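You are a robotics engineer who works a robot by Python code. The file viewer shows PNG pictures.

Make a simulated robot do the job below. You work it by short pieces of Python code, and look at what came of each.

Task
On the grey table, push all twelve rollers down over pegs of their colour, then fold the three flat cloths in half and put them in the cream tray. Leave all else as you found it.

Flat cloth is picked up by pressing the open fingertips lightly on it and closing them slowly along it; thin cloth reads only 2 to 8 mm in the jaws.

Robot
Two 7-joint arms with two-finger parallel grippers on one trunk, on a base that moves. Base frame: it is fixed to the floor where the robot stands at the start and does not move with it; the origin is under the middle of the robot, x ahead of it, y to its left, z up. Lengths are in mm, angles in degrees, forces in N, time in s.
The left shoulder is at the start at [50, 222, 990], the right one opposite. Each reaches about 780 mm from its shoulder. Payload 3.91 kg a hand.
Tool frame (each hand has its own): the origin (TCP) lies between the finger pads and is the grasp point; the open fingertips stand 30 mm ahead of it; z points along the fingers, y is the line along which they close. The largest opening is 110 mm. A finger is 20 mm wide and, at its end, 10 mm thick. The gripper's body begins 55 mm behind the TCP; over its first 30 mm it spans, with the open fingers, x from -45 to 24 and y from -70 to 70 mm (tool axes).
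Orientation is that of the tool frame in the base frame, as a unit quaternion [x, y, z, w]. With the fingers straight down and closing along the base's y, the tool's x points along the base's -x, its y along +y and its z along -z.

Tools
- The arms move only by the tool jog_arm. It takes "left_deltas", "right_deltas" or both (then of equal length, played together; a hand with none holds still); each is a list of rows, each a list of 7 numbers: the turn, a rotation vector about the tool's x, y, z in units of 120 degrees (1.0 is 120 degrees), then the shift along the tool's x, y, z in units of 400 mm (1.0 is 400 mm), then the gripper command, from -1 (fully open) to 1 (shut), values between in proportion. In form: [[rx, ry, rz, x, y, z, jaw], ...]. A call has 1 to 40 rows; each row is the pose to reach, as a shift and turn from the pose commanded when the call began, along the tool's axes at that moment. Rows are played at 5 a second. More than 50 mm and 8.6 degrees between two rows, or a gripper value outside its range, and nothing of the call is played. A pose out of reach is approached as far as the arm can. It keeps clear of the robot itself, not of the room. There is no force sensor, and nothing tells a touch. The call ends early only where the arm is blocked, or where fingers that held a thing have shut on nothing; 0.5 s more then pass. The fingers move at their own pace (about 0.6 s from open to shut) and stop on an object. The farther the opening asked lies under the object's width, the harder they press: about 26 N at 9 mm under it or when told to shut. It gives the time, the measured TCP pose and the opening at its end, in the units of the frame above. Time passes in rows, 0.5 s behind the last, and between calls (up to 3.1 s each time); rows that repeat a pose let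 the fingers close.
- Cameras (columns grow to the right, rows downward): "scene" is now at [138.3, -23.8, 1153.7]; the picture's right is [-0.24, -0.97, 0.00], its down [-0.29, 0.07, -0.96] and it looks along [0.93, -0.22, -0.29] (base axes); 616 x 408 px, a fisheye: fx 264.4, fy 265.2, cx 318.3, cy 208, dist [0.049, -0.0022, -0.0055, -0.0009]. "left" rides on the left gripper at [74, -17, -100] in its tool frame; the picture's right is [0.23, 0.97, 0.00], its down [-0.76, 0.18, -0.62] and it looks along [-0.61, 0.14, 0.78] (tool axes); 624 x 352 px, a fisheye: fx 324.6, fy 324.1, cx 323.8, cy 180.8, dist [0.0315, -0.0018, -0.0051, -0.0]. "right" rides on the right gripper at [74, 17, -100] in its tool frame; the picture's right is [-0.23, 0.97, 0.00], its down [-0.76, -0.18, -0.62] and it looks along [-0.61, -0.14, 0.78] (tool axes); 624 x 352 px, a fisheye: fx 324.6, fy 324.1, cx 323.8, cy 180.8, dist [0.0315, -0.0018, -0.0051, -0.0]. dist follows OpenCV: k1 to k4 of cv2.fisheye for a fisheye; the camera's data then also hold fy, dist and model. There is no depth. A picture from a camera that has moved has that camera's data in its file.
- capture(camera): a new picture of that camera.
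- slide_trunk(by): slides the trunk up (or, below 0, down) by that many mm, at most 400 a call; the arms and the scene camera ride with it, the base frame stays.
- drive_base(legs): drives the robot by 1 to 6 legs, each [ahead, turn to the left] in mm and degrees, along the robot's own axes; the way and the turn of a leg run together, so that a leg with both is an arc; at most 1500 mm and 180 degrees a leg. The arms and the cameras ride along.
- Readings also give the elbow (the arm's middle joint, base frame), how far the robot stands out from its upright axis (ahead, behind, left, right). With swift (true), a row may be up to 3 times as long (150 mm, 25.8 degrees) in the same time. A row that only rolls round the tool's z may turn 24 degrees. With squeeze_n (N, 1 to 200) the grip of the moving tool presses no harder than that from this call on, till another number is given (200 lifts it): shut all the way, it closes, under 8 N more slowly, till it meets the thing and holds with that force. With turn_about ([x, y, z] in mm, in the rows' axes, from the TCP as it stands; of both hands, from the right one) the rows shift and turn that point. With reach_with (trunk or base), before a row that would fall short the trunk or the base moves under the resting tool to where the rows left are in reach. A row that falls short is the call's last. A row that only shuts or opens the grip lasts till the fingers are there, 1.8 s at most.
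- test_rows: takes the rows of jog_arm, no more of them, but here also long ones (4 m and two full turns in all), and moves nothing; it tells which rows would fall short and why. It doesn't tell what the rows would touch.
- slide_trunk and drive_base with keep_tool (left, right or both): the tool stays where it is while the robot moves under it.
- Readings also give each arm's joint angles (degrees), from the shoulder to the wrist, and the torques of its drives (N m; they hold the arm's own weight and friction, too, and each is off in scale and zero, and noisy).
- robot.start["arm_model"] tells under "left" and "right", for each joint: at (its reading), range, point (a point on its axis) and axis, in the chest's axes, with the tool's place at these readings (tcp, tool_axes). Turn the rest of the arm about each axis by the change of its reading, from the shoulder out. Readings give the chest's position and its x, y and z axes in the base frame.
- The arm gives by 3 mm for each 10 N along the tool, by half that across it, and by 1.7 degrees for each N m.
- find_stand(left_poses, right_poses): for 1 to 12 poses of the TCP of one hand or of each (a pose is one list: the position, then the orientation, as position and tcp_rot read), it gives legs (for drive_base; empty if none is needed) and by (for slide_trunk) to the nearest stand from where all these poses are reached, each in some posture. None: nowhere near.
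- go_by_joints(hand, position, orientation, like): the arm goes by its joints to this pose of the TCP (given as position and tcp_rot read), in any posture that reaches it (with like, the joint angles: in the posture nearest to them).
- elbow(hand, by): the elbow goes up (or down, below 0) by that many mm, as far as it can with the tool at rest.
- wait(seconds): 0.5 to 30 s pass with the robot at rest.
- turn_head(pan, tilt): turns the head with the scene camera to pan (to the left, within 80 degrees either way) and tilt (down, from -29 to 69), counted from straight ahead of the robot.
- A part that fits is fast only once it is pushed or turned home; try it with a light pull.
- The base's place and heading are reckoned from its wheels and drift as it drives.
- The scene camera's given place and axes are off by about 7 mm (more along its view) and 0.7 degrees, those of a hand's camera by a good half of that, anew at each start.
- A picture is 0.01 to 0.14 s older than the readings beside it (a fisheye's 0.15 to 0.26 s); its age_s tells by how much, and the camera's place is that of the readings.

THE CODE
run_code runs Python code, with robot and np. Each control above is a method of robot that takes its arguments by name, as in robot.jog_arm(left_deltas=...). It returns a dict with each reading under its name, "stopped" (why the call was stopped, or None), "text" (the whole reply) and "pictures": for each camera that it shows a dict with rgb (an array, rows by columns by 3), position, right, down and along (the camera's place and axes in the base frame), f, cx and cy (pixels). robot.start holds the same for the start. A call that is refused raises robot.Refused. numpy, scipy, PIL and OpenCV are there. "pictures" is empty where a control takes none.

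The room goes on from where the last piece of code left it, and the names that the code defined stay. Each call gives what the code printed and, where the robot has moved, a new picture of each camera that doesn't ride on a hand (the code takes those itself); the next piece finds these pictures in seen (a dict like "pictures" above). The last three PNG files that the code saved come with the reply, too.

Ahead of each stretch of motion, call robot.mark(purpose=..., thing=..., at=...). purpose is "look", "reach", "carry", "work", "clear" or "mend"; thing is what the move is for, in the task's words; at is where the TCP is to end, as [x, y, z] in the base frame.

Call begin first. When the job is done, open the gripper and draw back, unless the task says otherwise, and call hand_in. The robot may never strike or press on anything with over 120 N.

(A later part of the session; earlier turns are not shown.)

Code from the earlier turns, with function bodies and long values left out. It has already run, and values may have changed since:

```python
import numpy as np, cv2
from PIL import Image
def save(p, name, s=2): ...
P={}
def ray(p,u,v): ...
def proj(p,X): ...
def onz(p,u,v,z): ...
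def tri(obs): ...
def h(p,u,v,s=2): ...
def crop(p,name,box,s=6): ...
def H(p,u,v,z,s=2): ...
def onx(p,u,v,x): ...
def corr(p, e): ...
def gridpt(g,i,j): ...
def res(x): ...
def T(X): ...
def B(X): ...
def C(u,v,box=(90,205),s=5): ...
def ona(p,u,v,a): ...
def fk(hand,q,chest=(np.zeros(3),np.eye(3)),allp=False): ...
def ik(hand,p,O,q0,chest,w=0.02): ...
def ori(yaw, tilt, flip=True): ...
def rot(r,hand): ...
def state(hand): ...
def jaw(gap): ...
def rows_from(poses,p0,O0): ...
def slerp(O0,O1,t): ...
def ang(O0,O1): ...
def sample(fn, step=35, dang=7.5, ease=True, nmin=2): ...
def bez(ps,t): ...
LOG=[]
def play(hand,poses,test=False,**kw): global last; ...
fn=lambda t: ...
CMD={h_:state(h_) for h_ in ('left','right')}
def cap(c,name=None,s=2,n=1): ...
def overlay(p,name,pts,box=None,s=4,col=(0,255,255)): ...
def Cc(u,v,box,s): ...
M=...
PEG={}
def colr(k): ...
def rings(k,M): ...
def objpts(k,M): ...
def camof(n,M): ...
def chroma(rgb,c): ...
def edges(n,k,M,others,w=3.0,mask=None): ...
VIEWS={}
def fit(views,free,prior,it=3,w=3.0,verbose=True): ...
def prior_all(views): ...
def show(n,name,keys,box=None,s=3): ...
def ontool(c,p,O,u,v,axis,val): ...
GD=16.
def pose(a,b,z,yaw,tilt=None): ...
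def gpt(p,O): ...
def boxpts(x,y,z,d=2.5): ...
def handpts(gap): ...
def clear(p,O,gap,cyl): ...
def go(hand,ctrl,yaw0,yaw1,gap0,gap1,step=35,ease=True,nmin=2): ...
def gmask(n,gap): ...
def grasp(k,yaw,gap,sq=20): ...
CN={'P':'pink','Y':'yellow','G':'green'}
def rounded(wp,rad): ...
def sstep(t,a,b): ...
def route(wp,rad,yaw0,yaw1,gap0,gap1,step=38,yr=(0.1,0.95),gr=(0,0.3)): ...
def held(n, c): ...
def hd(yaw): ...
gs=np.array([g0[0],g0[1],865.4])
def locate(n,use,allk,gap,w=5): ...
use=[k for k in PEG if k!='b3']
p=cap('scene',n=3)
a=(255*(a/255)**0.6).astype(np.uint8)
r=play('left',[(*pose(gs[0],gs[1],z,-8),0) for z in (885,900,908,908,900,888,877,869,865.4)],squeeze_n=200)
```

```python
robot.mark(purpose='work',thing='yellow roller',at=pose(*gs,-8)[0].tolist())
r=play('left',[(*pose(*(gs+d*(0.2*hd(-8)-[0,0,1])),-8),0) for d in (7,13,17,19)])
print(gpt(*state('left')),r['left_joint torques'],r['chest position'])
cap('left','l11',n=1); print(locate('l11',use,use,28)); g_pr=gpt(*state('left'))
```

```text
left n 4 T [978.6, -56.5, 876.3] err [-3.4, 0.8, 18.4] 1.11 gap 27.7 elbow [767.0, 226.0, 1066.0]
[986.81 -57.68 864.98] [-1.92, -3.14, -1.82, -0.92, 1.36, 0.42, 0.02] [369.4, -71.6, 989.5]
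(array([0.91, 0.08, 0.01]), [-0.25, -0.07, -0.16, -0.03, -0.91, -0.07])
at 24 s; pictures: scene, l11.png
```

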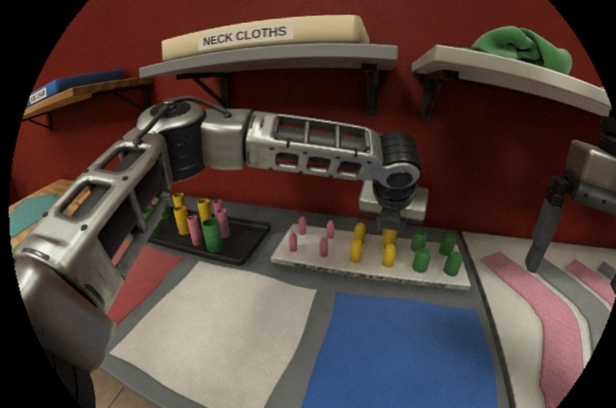

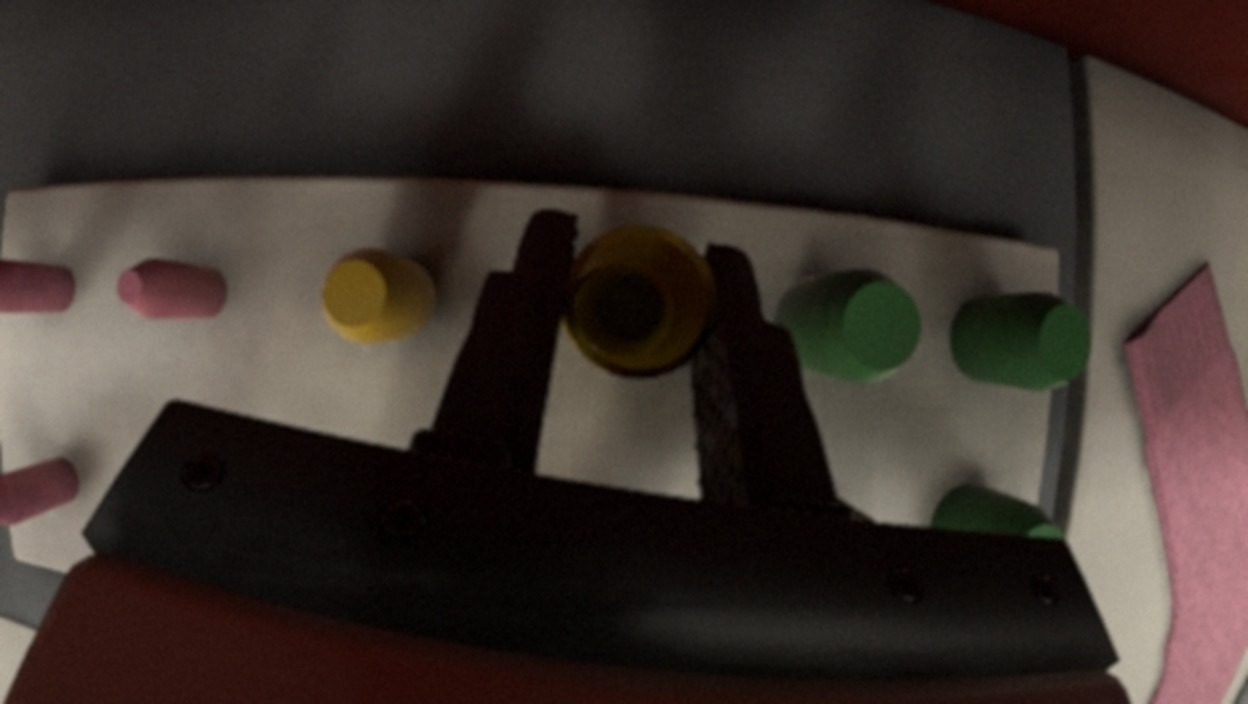

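```python
r=play('left',[(*pose(*(gs+d*(0.2*hd(-8)*(d>0)-[0,0,1])),-8),0) for d in (10,2,-1,-2)])
print(gpt(*state('left')),r['left_joint torques'],r['chest position'])
last=robot.wait(seconds=0.5); print(gpt(*state('left')),last['left_joint torques'])
cap('left','l12',n=2); print(locate('l12',use,use,28))
a=np.concatenate([P[n]['rgb'][100:200,265:375] for n in ('l11','l12')],1).astype(float)
a=(255*(a/255)**0.6).astype(np.uint8); Image.fromarray(a).resize((220*5,500),Image.BICUBIC).save('c1.png')
```

```text
left n 4 T [978.3, -56.3, 878.8] err [0.0, 0.5, -0.1] 0.27 gap 27.4 elbow [766.0, 226.0, 1068.0]
[986.28 -57.33 867.34] [16.78, -2.4, 5.81, -1.87, -0.68, 0.09, 0.05] [371.8, -72.3, 989.1]
[986.28 -57.33 867.44] [16.58, -1.71, 5.47, -1.97, -0.71, 0.01, 0.03]
(array([ 0.78,  0.22, -0.15]), [-0.11, -0.05, -0.07, -0.2, -0.8, 0.07])
at 25 s; pictures: scene, l12.png, c1.png
```

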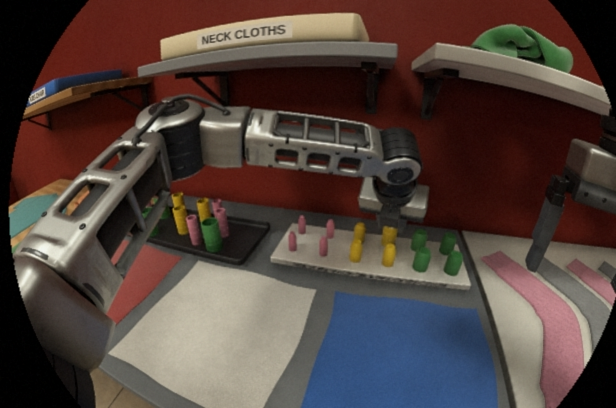

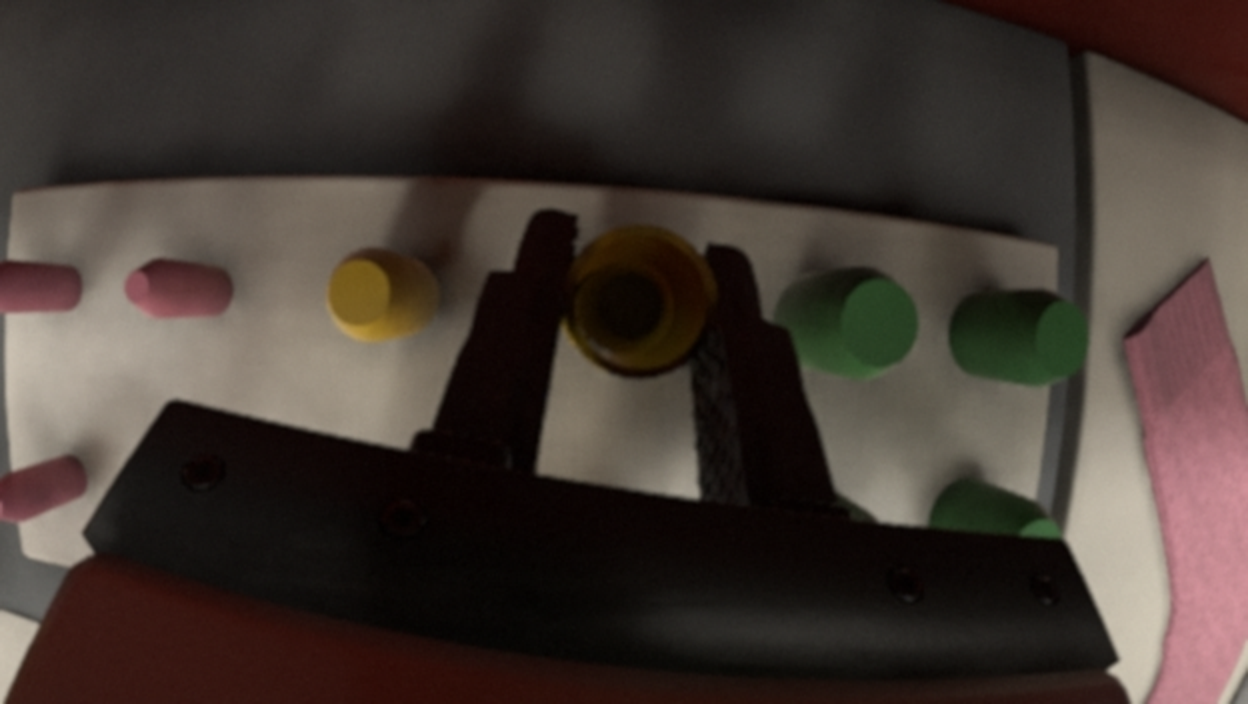

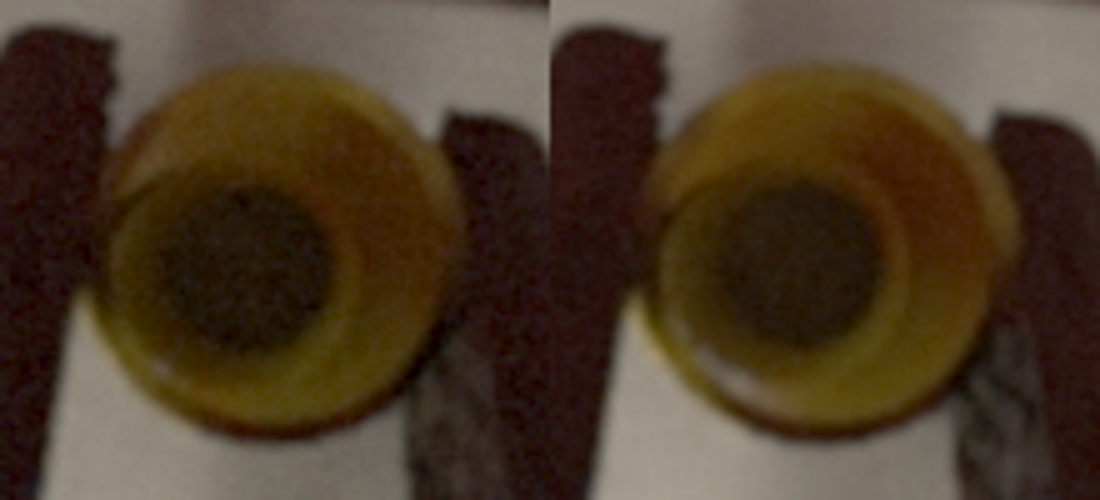

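```python
def search(order):
    left_=[k for k,_ in order]
    for k,pg in order:
        left_.remove(k); cyl={o:(M[o+'a'],M[o+'b'],M['rr'+o[0]],M['zr']) for o in left_}
        print(k,[(yw,clear(*pose(M[k+'a'],M[k+'b'],M['zr']-GD,yw),2*M['rr'+k[0]]+9,cyl)[0]) for yw in (-10,0,10,20,30,40,50,60,70,80,90)])
ORDER=[('G4','b5'),('P2','b1'),('P4','b0'),('Y2','b2'),('G2','b4'),('G1','f5'),('G3','f4'),('P3','f1'),('Y3','f3'),('Y1','f2'),('P1','f0')]
search(ORDER)
print(); search([('P2','b1'),('G4','b5'),('P4','b0')][:]+[(k,0) for k in ('Y2','G1','G2','P1','G3','Y1','Y3','P3')])
```

```text
G4 [(-10, 1.3), (0, 1.6), (10, 4.1), (20, 2.8), (30, 2.9), (40, 6.5), (50, 7.2), (60, 2.8), (70, 1.6), (80, 3.9), (90, 1.1)]
P2 [(-10, 24.7), (0, 23.5), (10, 23.0), (20, 23.9), (30, 25.1), (40, 23.6), (50, 23.4), (60, 21.5), (70, 17.9), (80, 15.1), (90, 14.5)]
P4 [(-10, 9.9), (0, 11.9), (10, 15.5), (20, 19.7), (30, 22.8), (40, 26.2), (50, 24.4), (60, 21.2), (70, 17.7), (80, 13.5), (90, 10.6)]
Y2 [(-10, 21.7), (0, 16.9), (10, 13.1), (20, 11.2), (30, 11.6), (40, 12.4), (50, 10.8), (60, 10.5), (70, 8.4), (80, 4.8), (90, 3.5)]
G2 [(-10, 7.3), (0, 8.0), (10, 9.1), (20, 8.1), (30, 9.6), (40, 13.5), (50, 18.7), (60, 23.6), (70, 27.9), (80, 32.6), (90, 29.0)]
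G1 [(-10, 27.4), (0, 31.6), (10, 31.0), (20, 26.6), (30, 23.7), (40, 22.8), (50, 20.4), (60, 15.7), (70, 12.9), (80, 12.8), (90, 13.6)]
G3 [(-10, -7.1), (0, -4.8), (10, -3.2), (20, -1.9), (30, 0.6), (40, -2.0), (50, -1.2), (60, 2.5), (70, 7.6), (80, 11.5), (90, 15.4)]
P3 [(-10, -10.5), (0, -7.7), (10, -5.7), (20, -3.5), (30, -5.1), (40, -7.7), (50, -7.6), (60, -3.7), (70, 0.3), (80, 3.3), (90, 6.8)]
Y3 [(-10, 45.3), (0, 45.6), (10, 47.1), (20, 45.8), (30, 46.1), (40, 48.0), (50, 51.3), (60, 55.7), (70, 60.4), (80, 64.0), (90, 62.1)]
Y1 [(-10, 31.0), (0, 41.4), (10, 51.9), (20, 57.9), (30, 59.1), (40, 58.3), (50, 58.3), (60, 59.8), (70, 62.6), (80, 66.7), (90, 71.5)]
P1 [(-10, 1000000000.0), (0, 1000000000.0), (10, 1000000000.0), (20, 1000000000.0), (30, 1000000000.0), (40, 1000000000.0), (50, 1000000000.0), (60, 1000000000.0), (70, 1000000000.0), (80, 1000000000.0), (90, 1000000000.0)]

P2 [(-10, 1.9), (0, 1.6), (10, 0.3), (20, -2.4), (30, -4.0), (40, -3.2), (50, -0.1), (60, 3.2), (70, 5.8), (80, 8.9), (90, 10.5)]
G4 [(-10, 20.9), (0, 25.8), (10, 26.4), (20, 21.5), (30, 17.0), (40, 12.6), (50, 7.2), (60, 2.8), (70, 1.6), (80, 3.9), (90, 1.1)]
P4 [(-10, 9.9), (0, 11.9), (10, 15.5), (20, 19.7), (30, 22.8), (40, 26.2), (50, 24.4), (60, 21.2), (70, 17.7), (80, 13.5), (90, 10.6)]
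Y2 [(-10, 21.7), (0, 16.9), (10, 13.1), (20, 11.2), (30, 11.6), (40, 12.4), (50, 10.8), (60, 10.5), (70, 8.4), (80, 4.8), (90, 3.5)]
G1 [(-10, 7.3), (0, 6.6), (10, 3.9), (20, 1.1), (30, 1.6), (40, 5.3), (50, 10.4), (60, 13.6), (70, 12.9), (80, 12.8), (90, 13.6)]
G2 [(-10, 40.8), (0, 46.2), (10, 50.8), (20, 53.4), (30, 49.5), (40, 47.2), (50, 42.4), (60, 37.6), (70, 34.3), (80, 32.6), (90, 32.9)]
P1 [(-10, -2.4), (0, -0.4), (10, -1.9), (20, -3.1), (30, -4.4), (40, -7.1), (50, -7.5), (60, -5.3), (70, -1.7), (80, 0.8), (90, 2.7)]
G3 [(-10, 5.4), (0, 6.7), (10, 4.5), (20, 4.1), (30, 2.2), (40, -1.1), (50, -1.0), (60, 2.5), (70, 7.6), (80, 11.5), (90, 15.4)]
Y1 [(-10, 45.4), (0, 44.0), (10, 33.9), (20, 27.2), (30, 26.8), (40, 26.8), (50, 21.0), (60, 14.1), (70, 13.6), (80, 13.7), (90, 13.6)]
Y3 [(-10, -5.6), (0, -3.7), (10, -4.7), (20, -7.2), (30, -9.9), (40, -9.4), (50, -5.7), (60, -3.4), (70, -1.3), (80, 1.6), (90, 6.2)]
P3 [(-10, 1000000000.0), (0, 1000000000.0), (10, 1000000000.0), (20, 1000000000.0), (30, 1000000000.0), (40, 1000000000.0), (50, 1000000000.0), (60, 1000000000.0), (70, 1000000000.0), (80, 1000000000.0), (90, 1000000000.0)]
at 25 s; pictures: none, as the robot has not moved
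```

```python
def sample2(fn,fast=44,slow=17,near=45,dang=7.8,slow0=True,slow1=True):
    ts=np.linspace(0,1,301); ps=[fn(t) for t in ts]
    d=np.array([np.linalg.norm(ps[i+1][0]-ps[i][0]) for i in range(300)]); s_=d.cumsum()
    e=np.minimum(s_ if slow0 else 1e9,(s_[-1]-s_) if slow1 else 1e9)
    st=slow+(fast-slow)*np.clip((e-near*0.5)/near,0,1)
    c=np.r_[0,np.maximum(np.maximum(d/st,[ang(ps[i][1],ps[i+1][1])/dang for i in range(300)]),1e-7).cumsum()]
    n=max(2,int(np.ceil(c[-1]+0.4))); w=np.ones(n); w[-1]=0.6
    return [fn(float(np.interp(x,c,ts))) for x in w.cumsum()/w.sum()*c[-1]]
def route(wp,rad,yaw0,yaw1,gap0,gap1,yr=(0.12,0.85),gr=(0.15,0.5),**kw):
    cv=rounded(wp,rad)
    def fn(t):
        p,O=pose(*cv(t),yaw0+(yaw1-yaw0)*sstep(t,*yr)); return p,O,gap0+(gap1-gap0)*sstep(t,*gr)
    return sample2(fn,**kw)
CUR={'yaw':-8,'c':'Y'}; DONE={'Y4':'b3'}
def release_and_fetch(k,yaw,margin=10,stop=False,pre=None):
    g0=gpt(*CMD['left']); y0=CUR['yaw']; go_=2*M['rr'+CUR['c']]+11; g1=np.array([M[k+'a'],M[k+'b'],M['zr']-GD]); gp=2*M['rr'+k[0]]+margin
    gs=np.array([g0[0],g0[1],865.4]) if pre is None else pre
    ps=([(*pose(*gs,y0),0)] if np.linalg.norm(gs-g0)>1 else [])+[(*pose(*gs,y0),go_)]
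    robot.mark(purpose='clear',thing=CN[CUR['c']]+' roller',at=ps[-1][0].tolist())
    play('left',ps,squeeze_n=200)
    wp=[gs,[gs[0],gs[1],925],[g1[0],g1[1],925],[g1[0],g1[1],902] if stop else g1]
    ps=route(wp,[28,28],y0,yaw,go_,gp)
    if not stop: ps+=[ps[-1],(ps[-1][0],ps[-1][1],0)]
    robot.mark(purpose='reach',thing=CN[k[0]]+' roller',at=ps[-1][0].tolist())
    r=play('left',ps,squeeze_n=18); CUR.update(yaw=yaw,c=k[0],k=k)
    return r
r=release_and_fetch('G4',10,9.5)
cap('left','l13',n=2); print(held('l13','G'))
p=cap('scene',n=3); crop(p,'c2.png',(265,190,475,295),6)
```

```text
left n 2 T [977.3, -56.4, 877.9] err [-1.0, 0.4, 1.0] 0.26 gap 41.4 elbow [766.0, 226.0, 1068.0]
left n 16 T [888.6, 297.7, 864.7] err [-0.6, 0.6, 0.2] 0.27 gap 34.7 elbow [558.0, 458.0, 979.0]
(array([897.35, 299.17, 867.77]), array([ 0.8 ,  0.11, 14.52]), 41, 0.38)
at 30 s; pictures: scene, l13.png, c2.png
```

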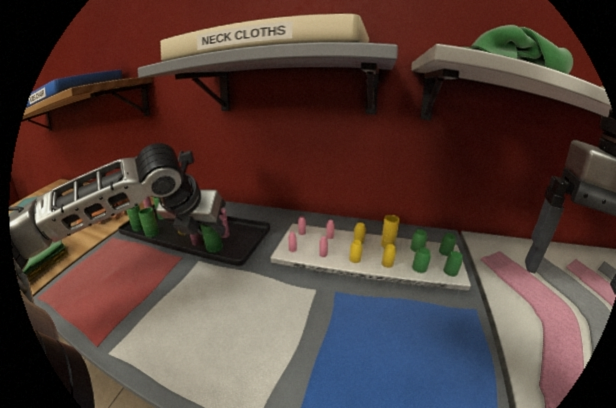

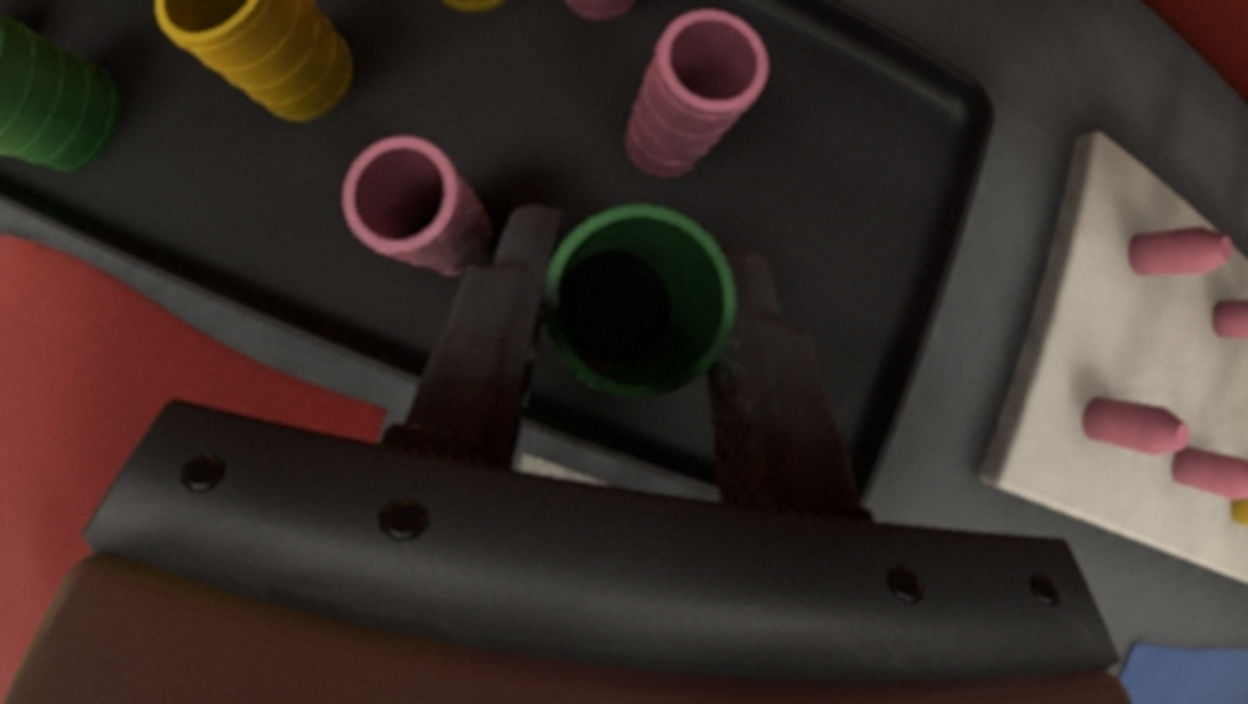

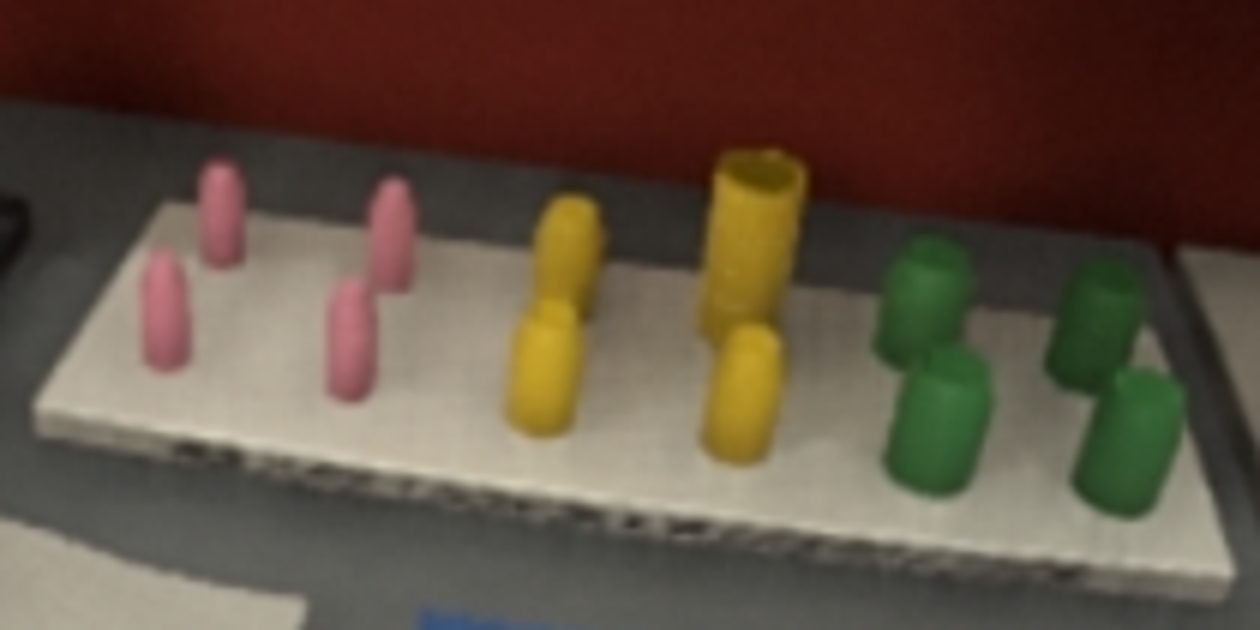

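```python
PYAW={0:0,1:0,2:-4,3:-8,4:-12,5:-15}
def carry(pg,name):
    global last
    g0=gpt(*CMD['left']); yw=PYAW[int(pg[1])]; CUR['h']=gpt(*state('left'))[2]-M['z0']
    g1=np.array([M[pg+'a']-0.3,M[pg+'b'],M['zp']+6+47.5]); zc=929
    wp=[g0,[g0[0],g0[1],zc]]+([[930,g1[1]+55,zc-3]] if pg[0]=='b' and pg[1]!='0' else [])+[[g1[0],g1[1],zc-5],g1]
    ps=route(wp,[20,45,25] if len(wp)==5 else [20,25],CUR['yaw'],yw,0,0)
    robot.mark(purpose='carry',thing=CN[CUR['c']]+' roller',at=ps[-1][0].tolist())
    r=play('left',ps); CUR.update(yaw=yw,pg=pg)
    p=cap('left',n=2); P[name]=p
    im=(255*(p['rgb'][60:260,170:470]/255)**0.65).astype(np.uint8); Image.fromarray(im).resize((900,600),Image.BICUBIC).save('c1.png')
carry('b5','l14')
```

```text
left n 17 T [977.6, -179.4, 922.3] err [-0.4, 0.5, -0.3] 0.41 gap 34.7 elbow [765.0, 116.0, 1079.0]
at 34 s; pictures: scene, c1.png
```

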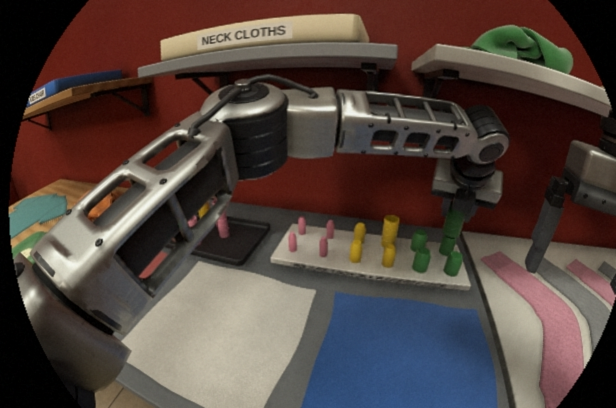

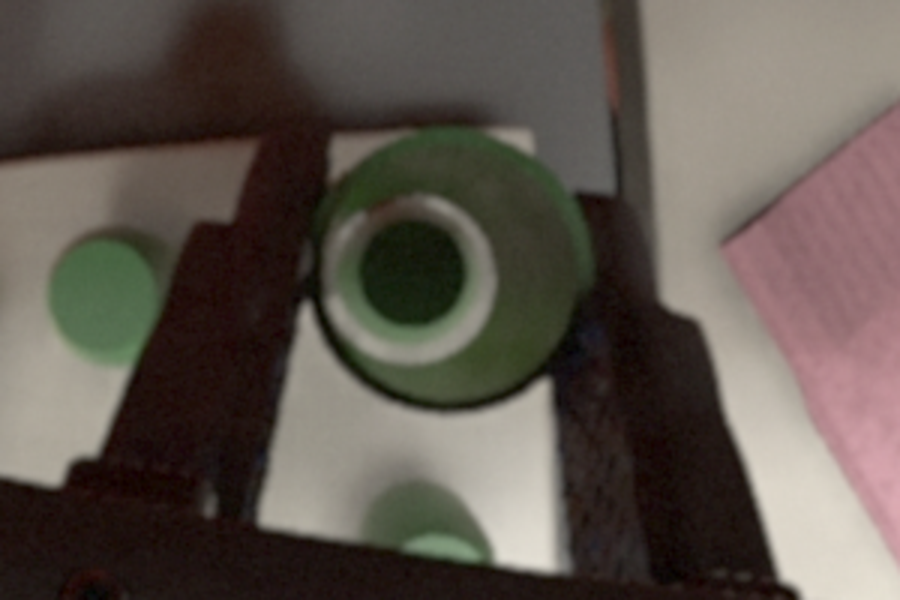

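```python
def push(da=0,db=0):
    g0=gpt(*CMD['left']); yw=CUR['yaw']; seat=M['zb']+CUR['h']; a,b=g0[0]+da,g0[1]+db
    ps=[(*pose(a,b,z,yw),0) for z in (g0[2]-8,g0[2]-20,g0[2]-33,seat+3)]+[(*pose(*(np.array([a,b,seat-4])+0.8*hd(yw)),yw),0)]
    robot.mark(purpose='work',thing=CN[CUR['c']]+' roller',at=ps[-1][0].tolist())
    r=play('left',ps); g=gpt(*state('left')); print('seat',round(seat,1),'reached',np.round(g,1),r['left_joint torques'])
    ok=abs(g[2]-seat)<1.5 and not r['stopped']
    if ok: DONE[CUR['k']]=CUR['pg']
    return ok,np.array([a,b,g[2]-0.3])
def cycle(k,yaw,pg,da=0,db=0,margin=12,n=''):
    ok,gs=push(da,db)
    if not ok: print('NOT SEATED'); cap('left','lx',n=2); return
    r=release_and_fetch(k,yaw,margin,pre=gs)
    P['g'+k]=cap('left',n=2); hh=held('g'+k,k[0]); print('in hand',hh); save(P['g'+k],'c2.png',1)
    if abs(r['left_finger_gap']-(2*M['rr'+k[0]]-2))>2 or np.abs(hh[1][:2]).max()>2.5: print('CHECK GRASP'); save(P['g'+k],'c2.png',2); return
    carry(pg,'h'+k)
cycle('P2',10,'b1',da=0.8)
```

```text
left n 5 T [978.3, -179.5, 876.6] err [-1.2, 0.7, 3.8] 0.6 gap 35.0 elbow [770.0, 116.0, 1060.0]
seat 865.3 reached [ 986.2 -181.5  865.2] [13.44, -0.99, 3.7, -0.8, -0.08, 0.1, 0.06]
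left n 2 T [978.6, -179.2, 876.4] err [-0.2, 0.7, 0.0] 0.33 gap 47.9 elbow [771.0, 118.0, 1060.0]
left n 20 T [890.8, 349.3, 865.5] err [-1.0, 1.1, 1.0] 0.33 gap 20.7 elbow [534.0, 461.0, 960.0]
in hand (array([900.  , 350.73, 866.99]), array([ 1.27, -0.09, 12.95]), 47, 0.83)
left n 12 T [977.7, 67.1, 923.0] err [-0.6, 0.8, 0.4] 0.25 gap 20.7 elbow [727.0, 319.0, 1078.0]
at 44 s; pictures: scene, c2.png, c1.png
```

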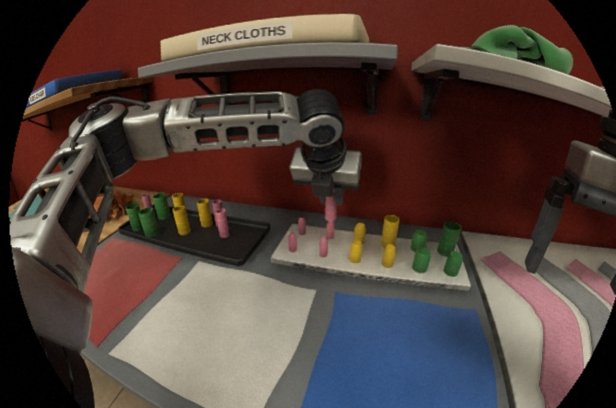

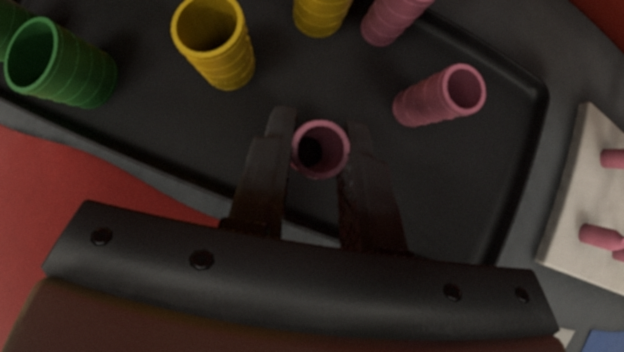

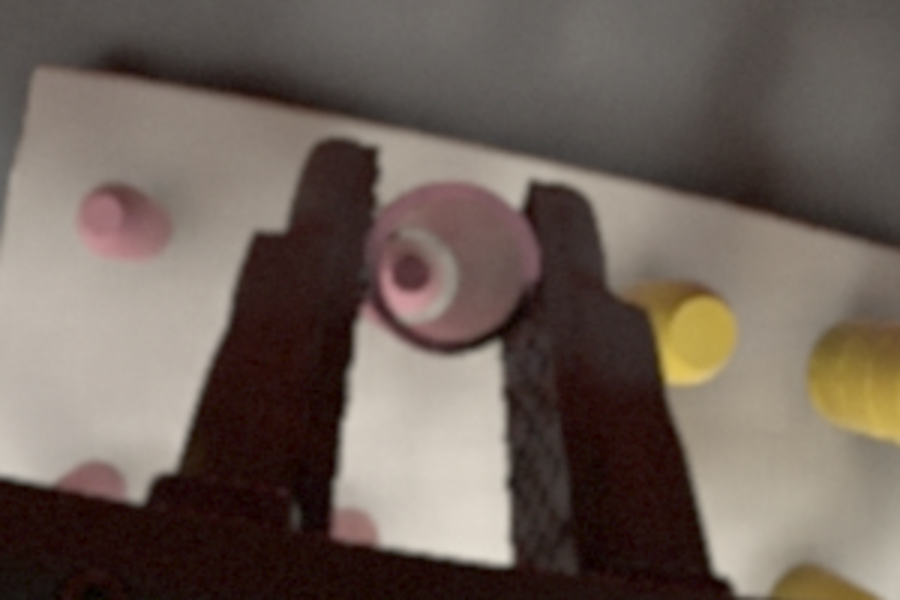

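```python
cycle('P4',10,'b0',da=0.4)
```

```text
left n 5 T [978.2, 66.8, 877.4] err [-1.3, 0.5, 3.8] 0.39 gap 20.7 elbow [731.0, 320.0, 1064.0]
seat 866.1 reached [986.3  66.8 866. ] [10.47, -5.11, 4.06, -1.54, -0.32, 0.26, 0.03]
left n 2 T [978.2, 66.6, 877.2] err [-0.5, 0.3, 0.1] 0.39 gap 33.6 elbow [731.0, 320.0, 1064.0]
left n 14 T [938.3, 302.9, 865.2] err [-0.9, 0.8, 0.7] 0.31 gap 20.7 elbow [593.0, 447.0, 997.0]
in hand (array([947.17, 304.22, 866.65]), array([ 0.91, -0.14, 12.89]), 42, 0.49)
left n 9 T [977.8, 128.7, 923.1] err [-0.7, 0.2, 0.5] 0.22 gap 20.7 elbow [699.0, 361.0, 1067.0]
at 52 s; pictures: scene, c2.png, c1.png
```

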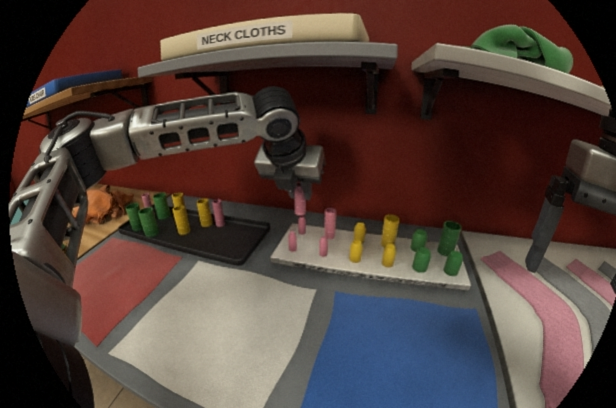

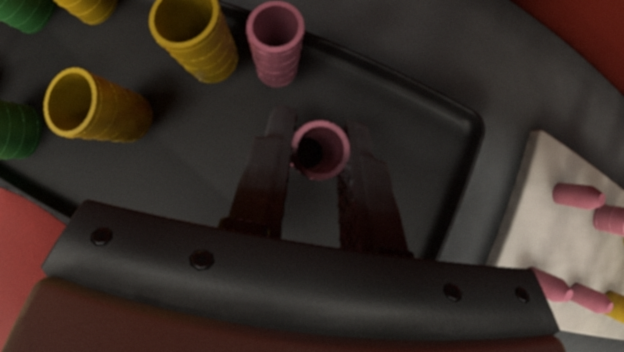

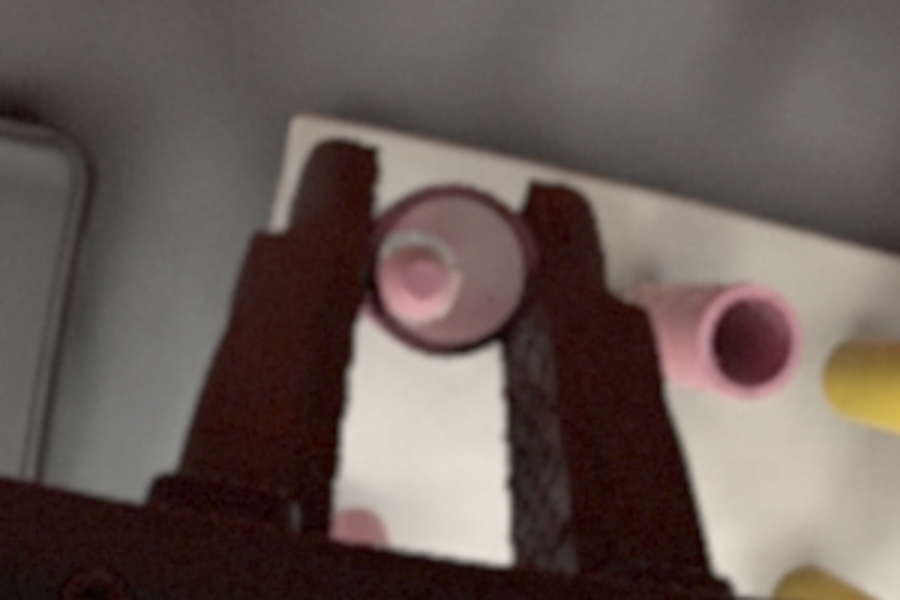

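```python
cycle('Y2',15,'b2',da=0.2,db=-0.8)
```

```text
left n 5 T [978.1, 128.5, 877.2] err [-1.4, 0.7, 3.9] 0.25 gap 20.7 elbow [702.0, 364.0, 1050.0]
seat 865.8 reached [986.2 128.5 865.8] [8.81, -4.77, 4.73, -1.1, -0.22, 0.33, 0.06]
left n 2 T [978.1, 128.5, 876.9] err [-0.6, 0.7, -0.0] 0.2 gap 33.6 elbow [702.0, 364.0, 1050.0]
left n 15 T [921.8, 410.8, 864.7] err [-0.4, 0.8, 0.2] 0.23 gap 27.2 elbow [543.0, 460.0, 967.0]
in hand (array([930.25, 413.15, 865.92]), array([ 0.71,  0.24, 12.67]), 46, 0.52)
left n 15 T [977.8, 5.1, 922.6] err [-0.4, 0.4, -0.0] 0.26 gap 27.2 elbow [746.0, 275.0, 1087.0]
at 61 s; pictures: scene, c2.png, c1.png
```

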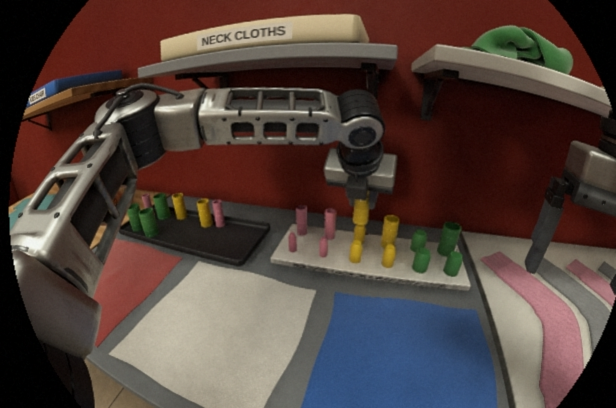

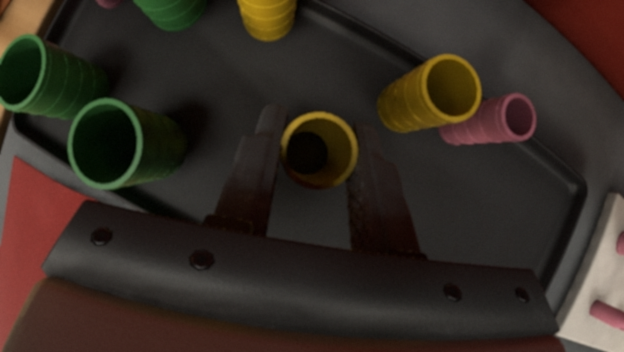

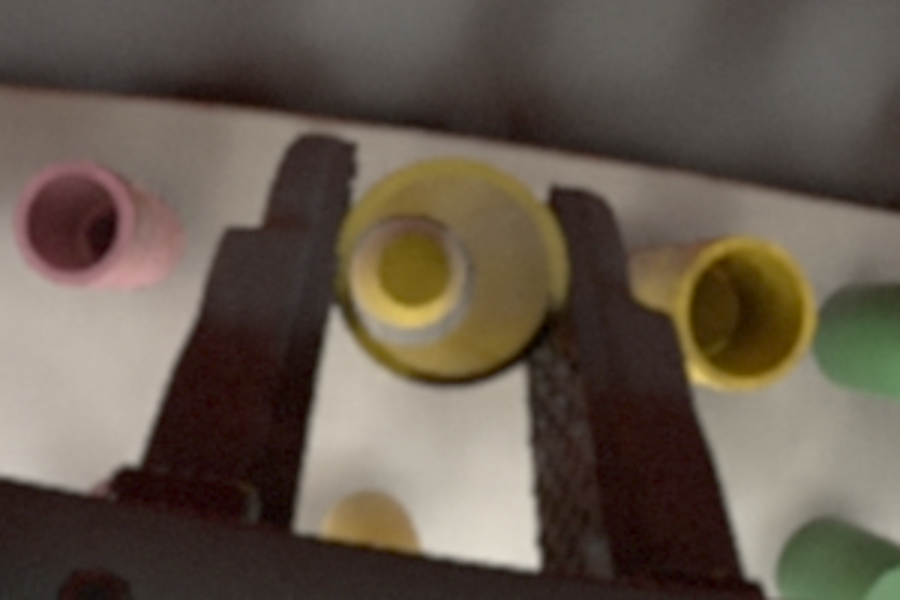

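```python
def refit(names_gaps,keys):
    vs=[]
    for n,gp,rem in names_gaps:
        VIEWS[n]={'use':[k for k in rem],'all':rem,'mask':gmask(n,gp)}; vs.append(n)
    fr=[k+c for k in keys for c in 'ab']; pp=[n+'_'+str(i) for n in vs for i in range(6)]
    old={k:M[k] for k in fr}
    pr=lambda m:np.array([(m[k]-old[k])/4 for k in fr]+[m.get(k,0)/(.04 if k[-1] in '012' else .15) for k in pp])
    fit(vs,fr+pp,pr,it=1,w=6,verbose=False); fit(vs,fr+pp,pr,it=2)
    print({k:(round(M[k+'a'],1),round(M[k+'b'],1),round(M[k+'a']-old[k+'a'],1),round(M[k+'b']-old[k+'b'],1)) for k in keys})
REM=['G1','G2','G3','P1','Y1','Y3','P3']
refit([('gY2',27,REM),('gP4',21,REM+['Y2']),('gP2',21,REM+['Y2','P4'])],REM)
show('gY2','c2.png',REM,(0,0,624,220),2)
seated=[]
for pg in ['b3','b5','b1','b0','b2','b4','f5','f4','f3','f2','f1','f0']:
    cyl={o:(M[o+'a'],M[o+'b'],M['rr'+PEG[o]] if o in seated else M['rp'+PEG[o]],M['zb']+63 if o in seated else M['zp']) for o in PEG if o!=pg}
    print(pg,[(dy,clear(*pose(M[pg+'a'],M[pg+'b'],865.4,PYAW[int(pg[1])]+dy),2*M['rr'+PEG[pg]]+9,cyl)) for dy in (0,8)]); seated.append(pg)
```

```text
[('gY2', 'G1', 72, 0.58), ('gY2', 'G2', 108, 0.59), ('gY2', 'G3', 48, 0.19), ('gY2', 'Y1', 53, 0.26), ('gY2', 'Y3', 115, 0.26), ('gY2', 'P3', 97, 0.29), ('gP4', 'G2', 47, 0.33), ('gP4', 'G3', 32, 0.26), ('gP4', 'Y1', 36, 0.23), ('gP4', 'Y3', 105, 0.38), ('gP4', 'P3', 102, 0.37), ('gP4', 'Y2', 150, 0.33), ('gP2', 'G1', 8, 0.78), ('gP2', 'G2', 111, 0.41), ('gP2', 'Y3', 49, 0.26), ('gP2', 'P3', 62, 0.39), ('gP2', 'Y2', 111, 0.44), ('gP2', 'P4', 125, 0.3)]
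{'G1': (904.0, 557.7, -0.9, 0.8), 'G2': (894.9, 494.3, -0.1, 0.4), 'G3': (977.4, 526.6, 0.3, 0.4), 'P1': (964.5, 571.0, 0.0, 0.0), 'Y1': (991.7, 470.6, 0.6, 0.2), 'Y3': (979.0, 376.2, 0.3, -0.1), 'P3': (986.2, 338.8, 0.2, -0.1)}
b3 [(0, (18.0, 'b4')), (8, (18.6, 'b4'))]
b5 [(0, (13.9, 'b4')), (8, (14.3, 'b4'))]
b1 [(0, (25.1, 'b2')), (8, (23.4, 'b2'))]
b0 [(0, (19.6, 'b1')), (8, (19.0, 'b1'))]
b2 [(0, (12.5, 'b3')), (8, (12.3, 'b3'))]
b4 [(0, (6.8, 'b5')), (8, (5.4, 'b5'))]
f5 [(0, (14.3, 'f4')), (8, (14.7, 'f4'))]
f4 [(0, (7.2, 'f5')), (8, (5.9, 'f5'))]
f3 [(0, (9.5, 'f4')), (8, (9.1, 'f4'))]
f2 [(0, (12.5, 'f3')), (8, (12.3, 'f3'))]
f1 [(0, (16.1, 'f2')), (8, (15.4, 'f2'))]
f0 [(0, (19.4, 'f1')), (8, (18.8, 'f1'))]
at 61 s; pictures: c2.png
```

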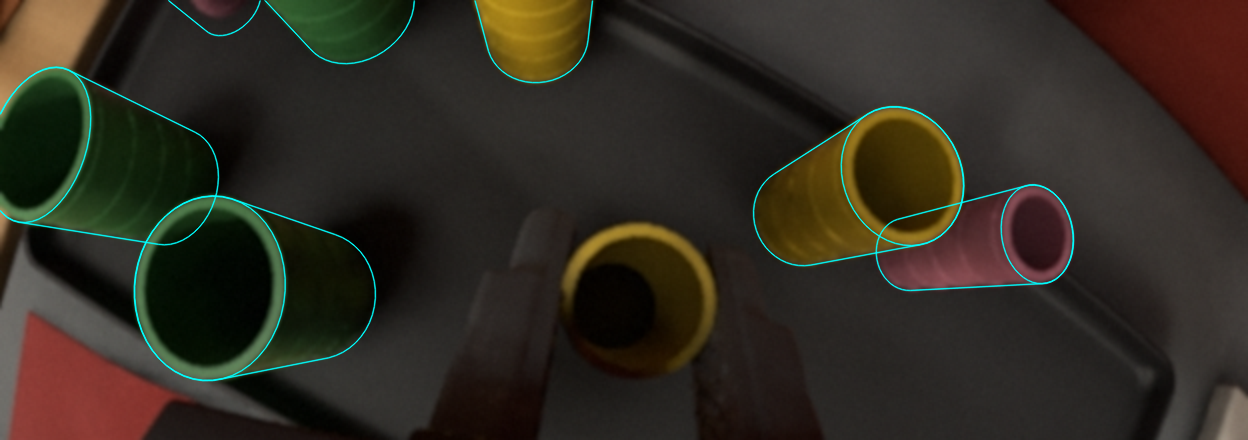

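```python
cycle('G2',30,'b4',da=1.2)
print(last['left_joint angles'],LOG[-2][-1])
```

```text
left n 5 T [978.8, 5.1, 876.5] err [-1.4, 0.4, 3.7] 0.35 gap 27.4 elbow [752.0, 274.0, 1070.0]
seat 865.3 reached [986.9   4.5 865.1] [11.81, -3.01, 3.99, -1.79, -0.04, 0.07, 0.02]
left n 2 T [978.8, 5.1, 876.1] err [-0.6, 0.4, -0.1] 0.33 gap 41.2 elbow [752.0, 272.0, 1071.0]
left n 19 T [887.4, 490.6, 864.7] err [-0.6, 0.3, 0.2] 0.13 gap 35.0 elbow [516.0, 460.0, 941.0]
in hand (array([894.45, 494.53, 867.73]), array([ 0.1 , -0.08, 14.48]), 41, 0.27)
left n 20 T [977.3, -118.0, 923.2] err [-0.7, 0.5, 0.6] 0.16 gap 35.0 elbow [766.0, 173.0, 1091.0]
[111.3, 19.2, -105.3, 79.4, 79.4, -70.3, -113.1] [129.4, 106.8, -113.1, 99.6, 59.8, -78.7, -141.6]
at 73 s; pictures: scene, c2.png, c1.png
```

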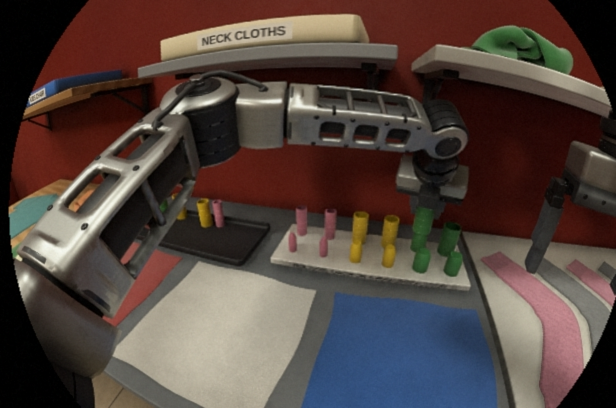

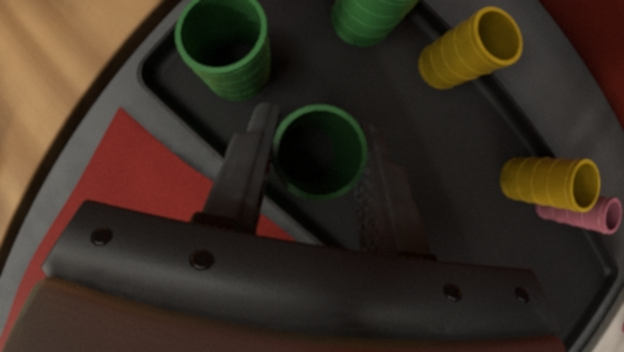

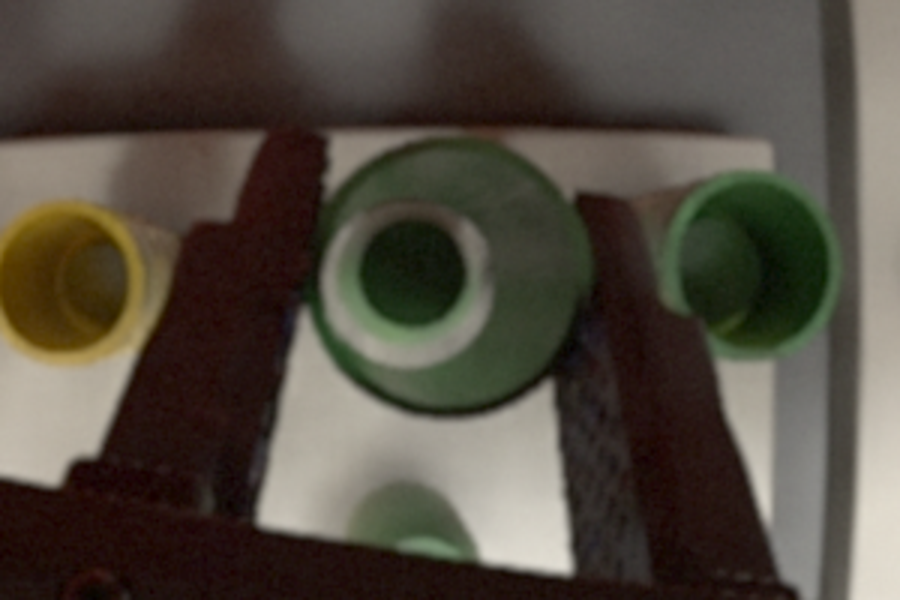

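```python
def carry(pg,name,yr=(0.12,0.85)):
    g0=gpt(*CMD['left']); yw=PYAW[int(pg[1])]; CUR['h']=gpt(*state('left'))[2]-M['z0']
    g1=np.array([M[pg+'a']+0.7,M[pg+'b']-0.4,M['zp']+6+47.5]); zc=929
    wp=[g0,[g0[0],g0[1],zc]]+([[925,215,zc]] if g0[0]>940 else [])+[[g1[0],g1[1],zc-5],g1]
    ps=route(wp,[20,60,25] if len(wp)==5 else [20,25],CUR['yaw'],yw,0,0,yr=yr)
    robot.mark(purpose='carry',thing=CN[CUR['c']]+' roller',at=ps[-1][0].tolist())
    r=play('left',ps); CUR.update(yaw=yw,pg=pg)
    p=cap('left',n=2); P[name]=p
    im=(255*(p['rgb'][60:260,170:470]/255)**0.65).astype(np.uint8); Image.fromarray(im).resize((900,600),Image.BICUBIC).save('c1.png')
cycle('G1',35,'f5',da=1.5,db=-0.5)
print(LOG[-2][-1])
```

```text
left n 5 T [979.4, -118.2, 876.6] err [-0.8, 1.0, 3.8] 0.24 gap 35.0 elbow [773.0, 173.0, 1068.0]
seat 865.3 reached [ 987.3 -119.9  865.2] [13.98, -1.64, 4.54, -2.31, -0.19, -0.02, -0.05]
left n 2 T [978.5, -118.3, 876.4] err [-0.9, 0.7, 0.1] 0.24 gap 47.9 elbow [773.0, 174.0, 1068.0]
left n 24 T [896.5, 553.3, 864.9] err [-0.9, 0.2, 0.4] 0.18 gap 33.9 elbow [528.0, 461.0, 952.0]
in hand (array([904.12, 558.42, 867.22]), array([ 1.05,  0.49, 13.78]), 41, 0.39)
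left n 22 T [914.9, -180.0, 922.9] err [-0.0, 0.4, 0.3] 0.15 gap 33.9 elbow [759.0, 131.0, 1102.0]
[127.7, 103.6, -111.7, 85.7, 61.3, -74.7, -147.0]
at 86 s; pictures: scene, c2.png, c1.png
```

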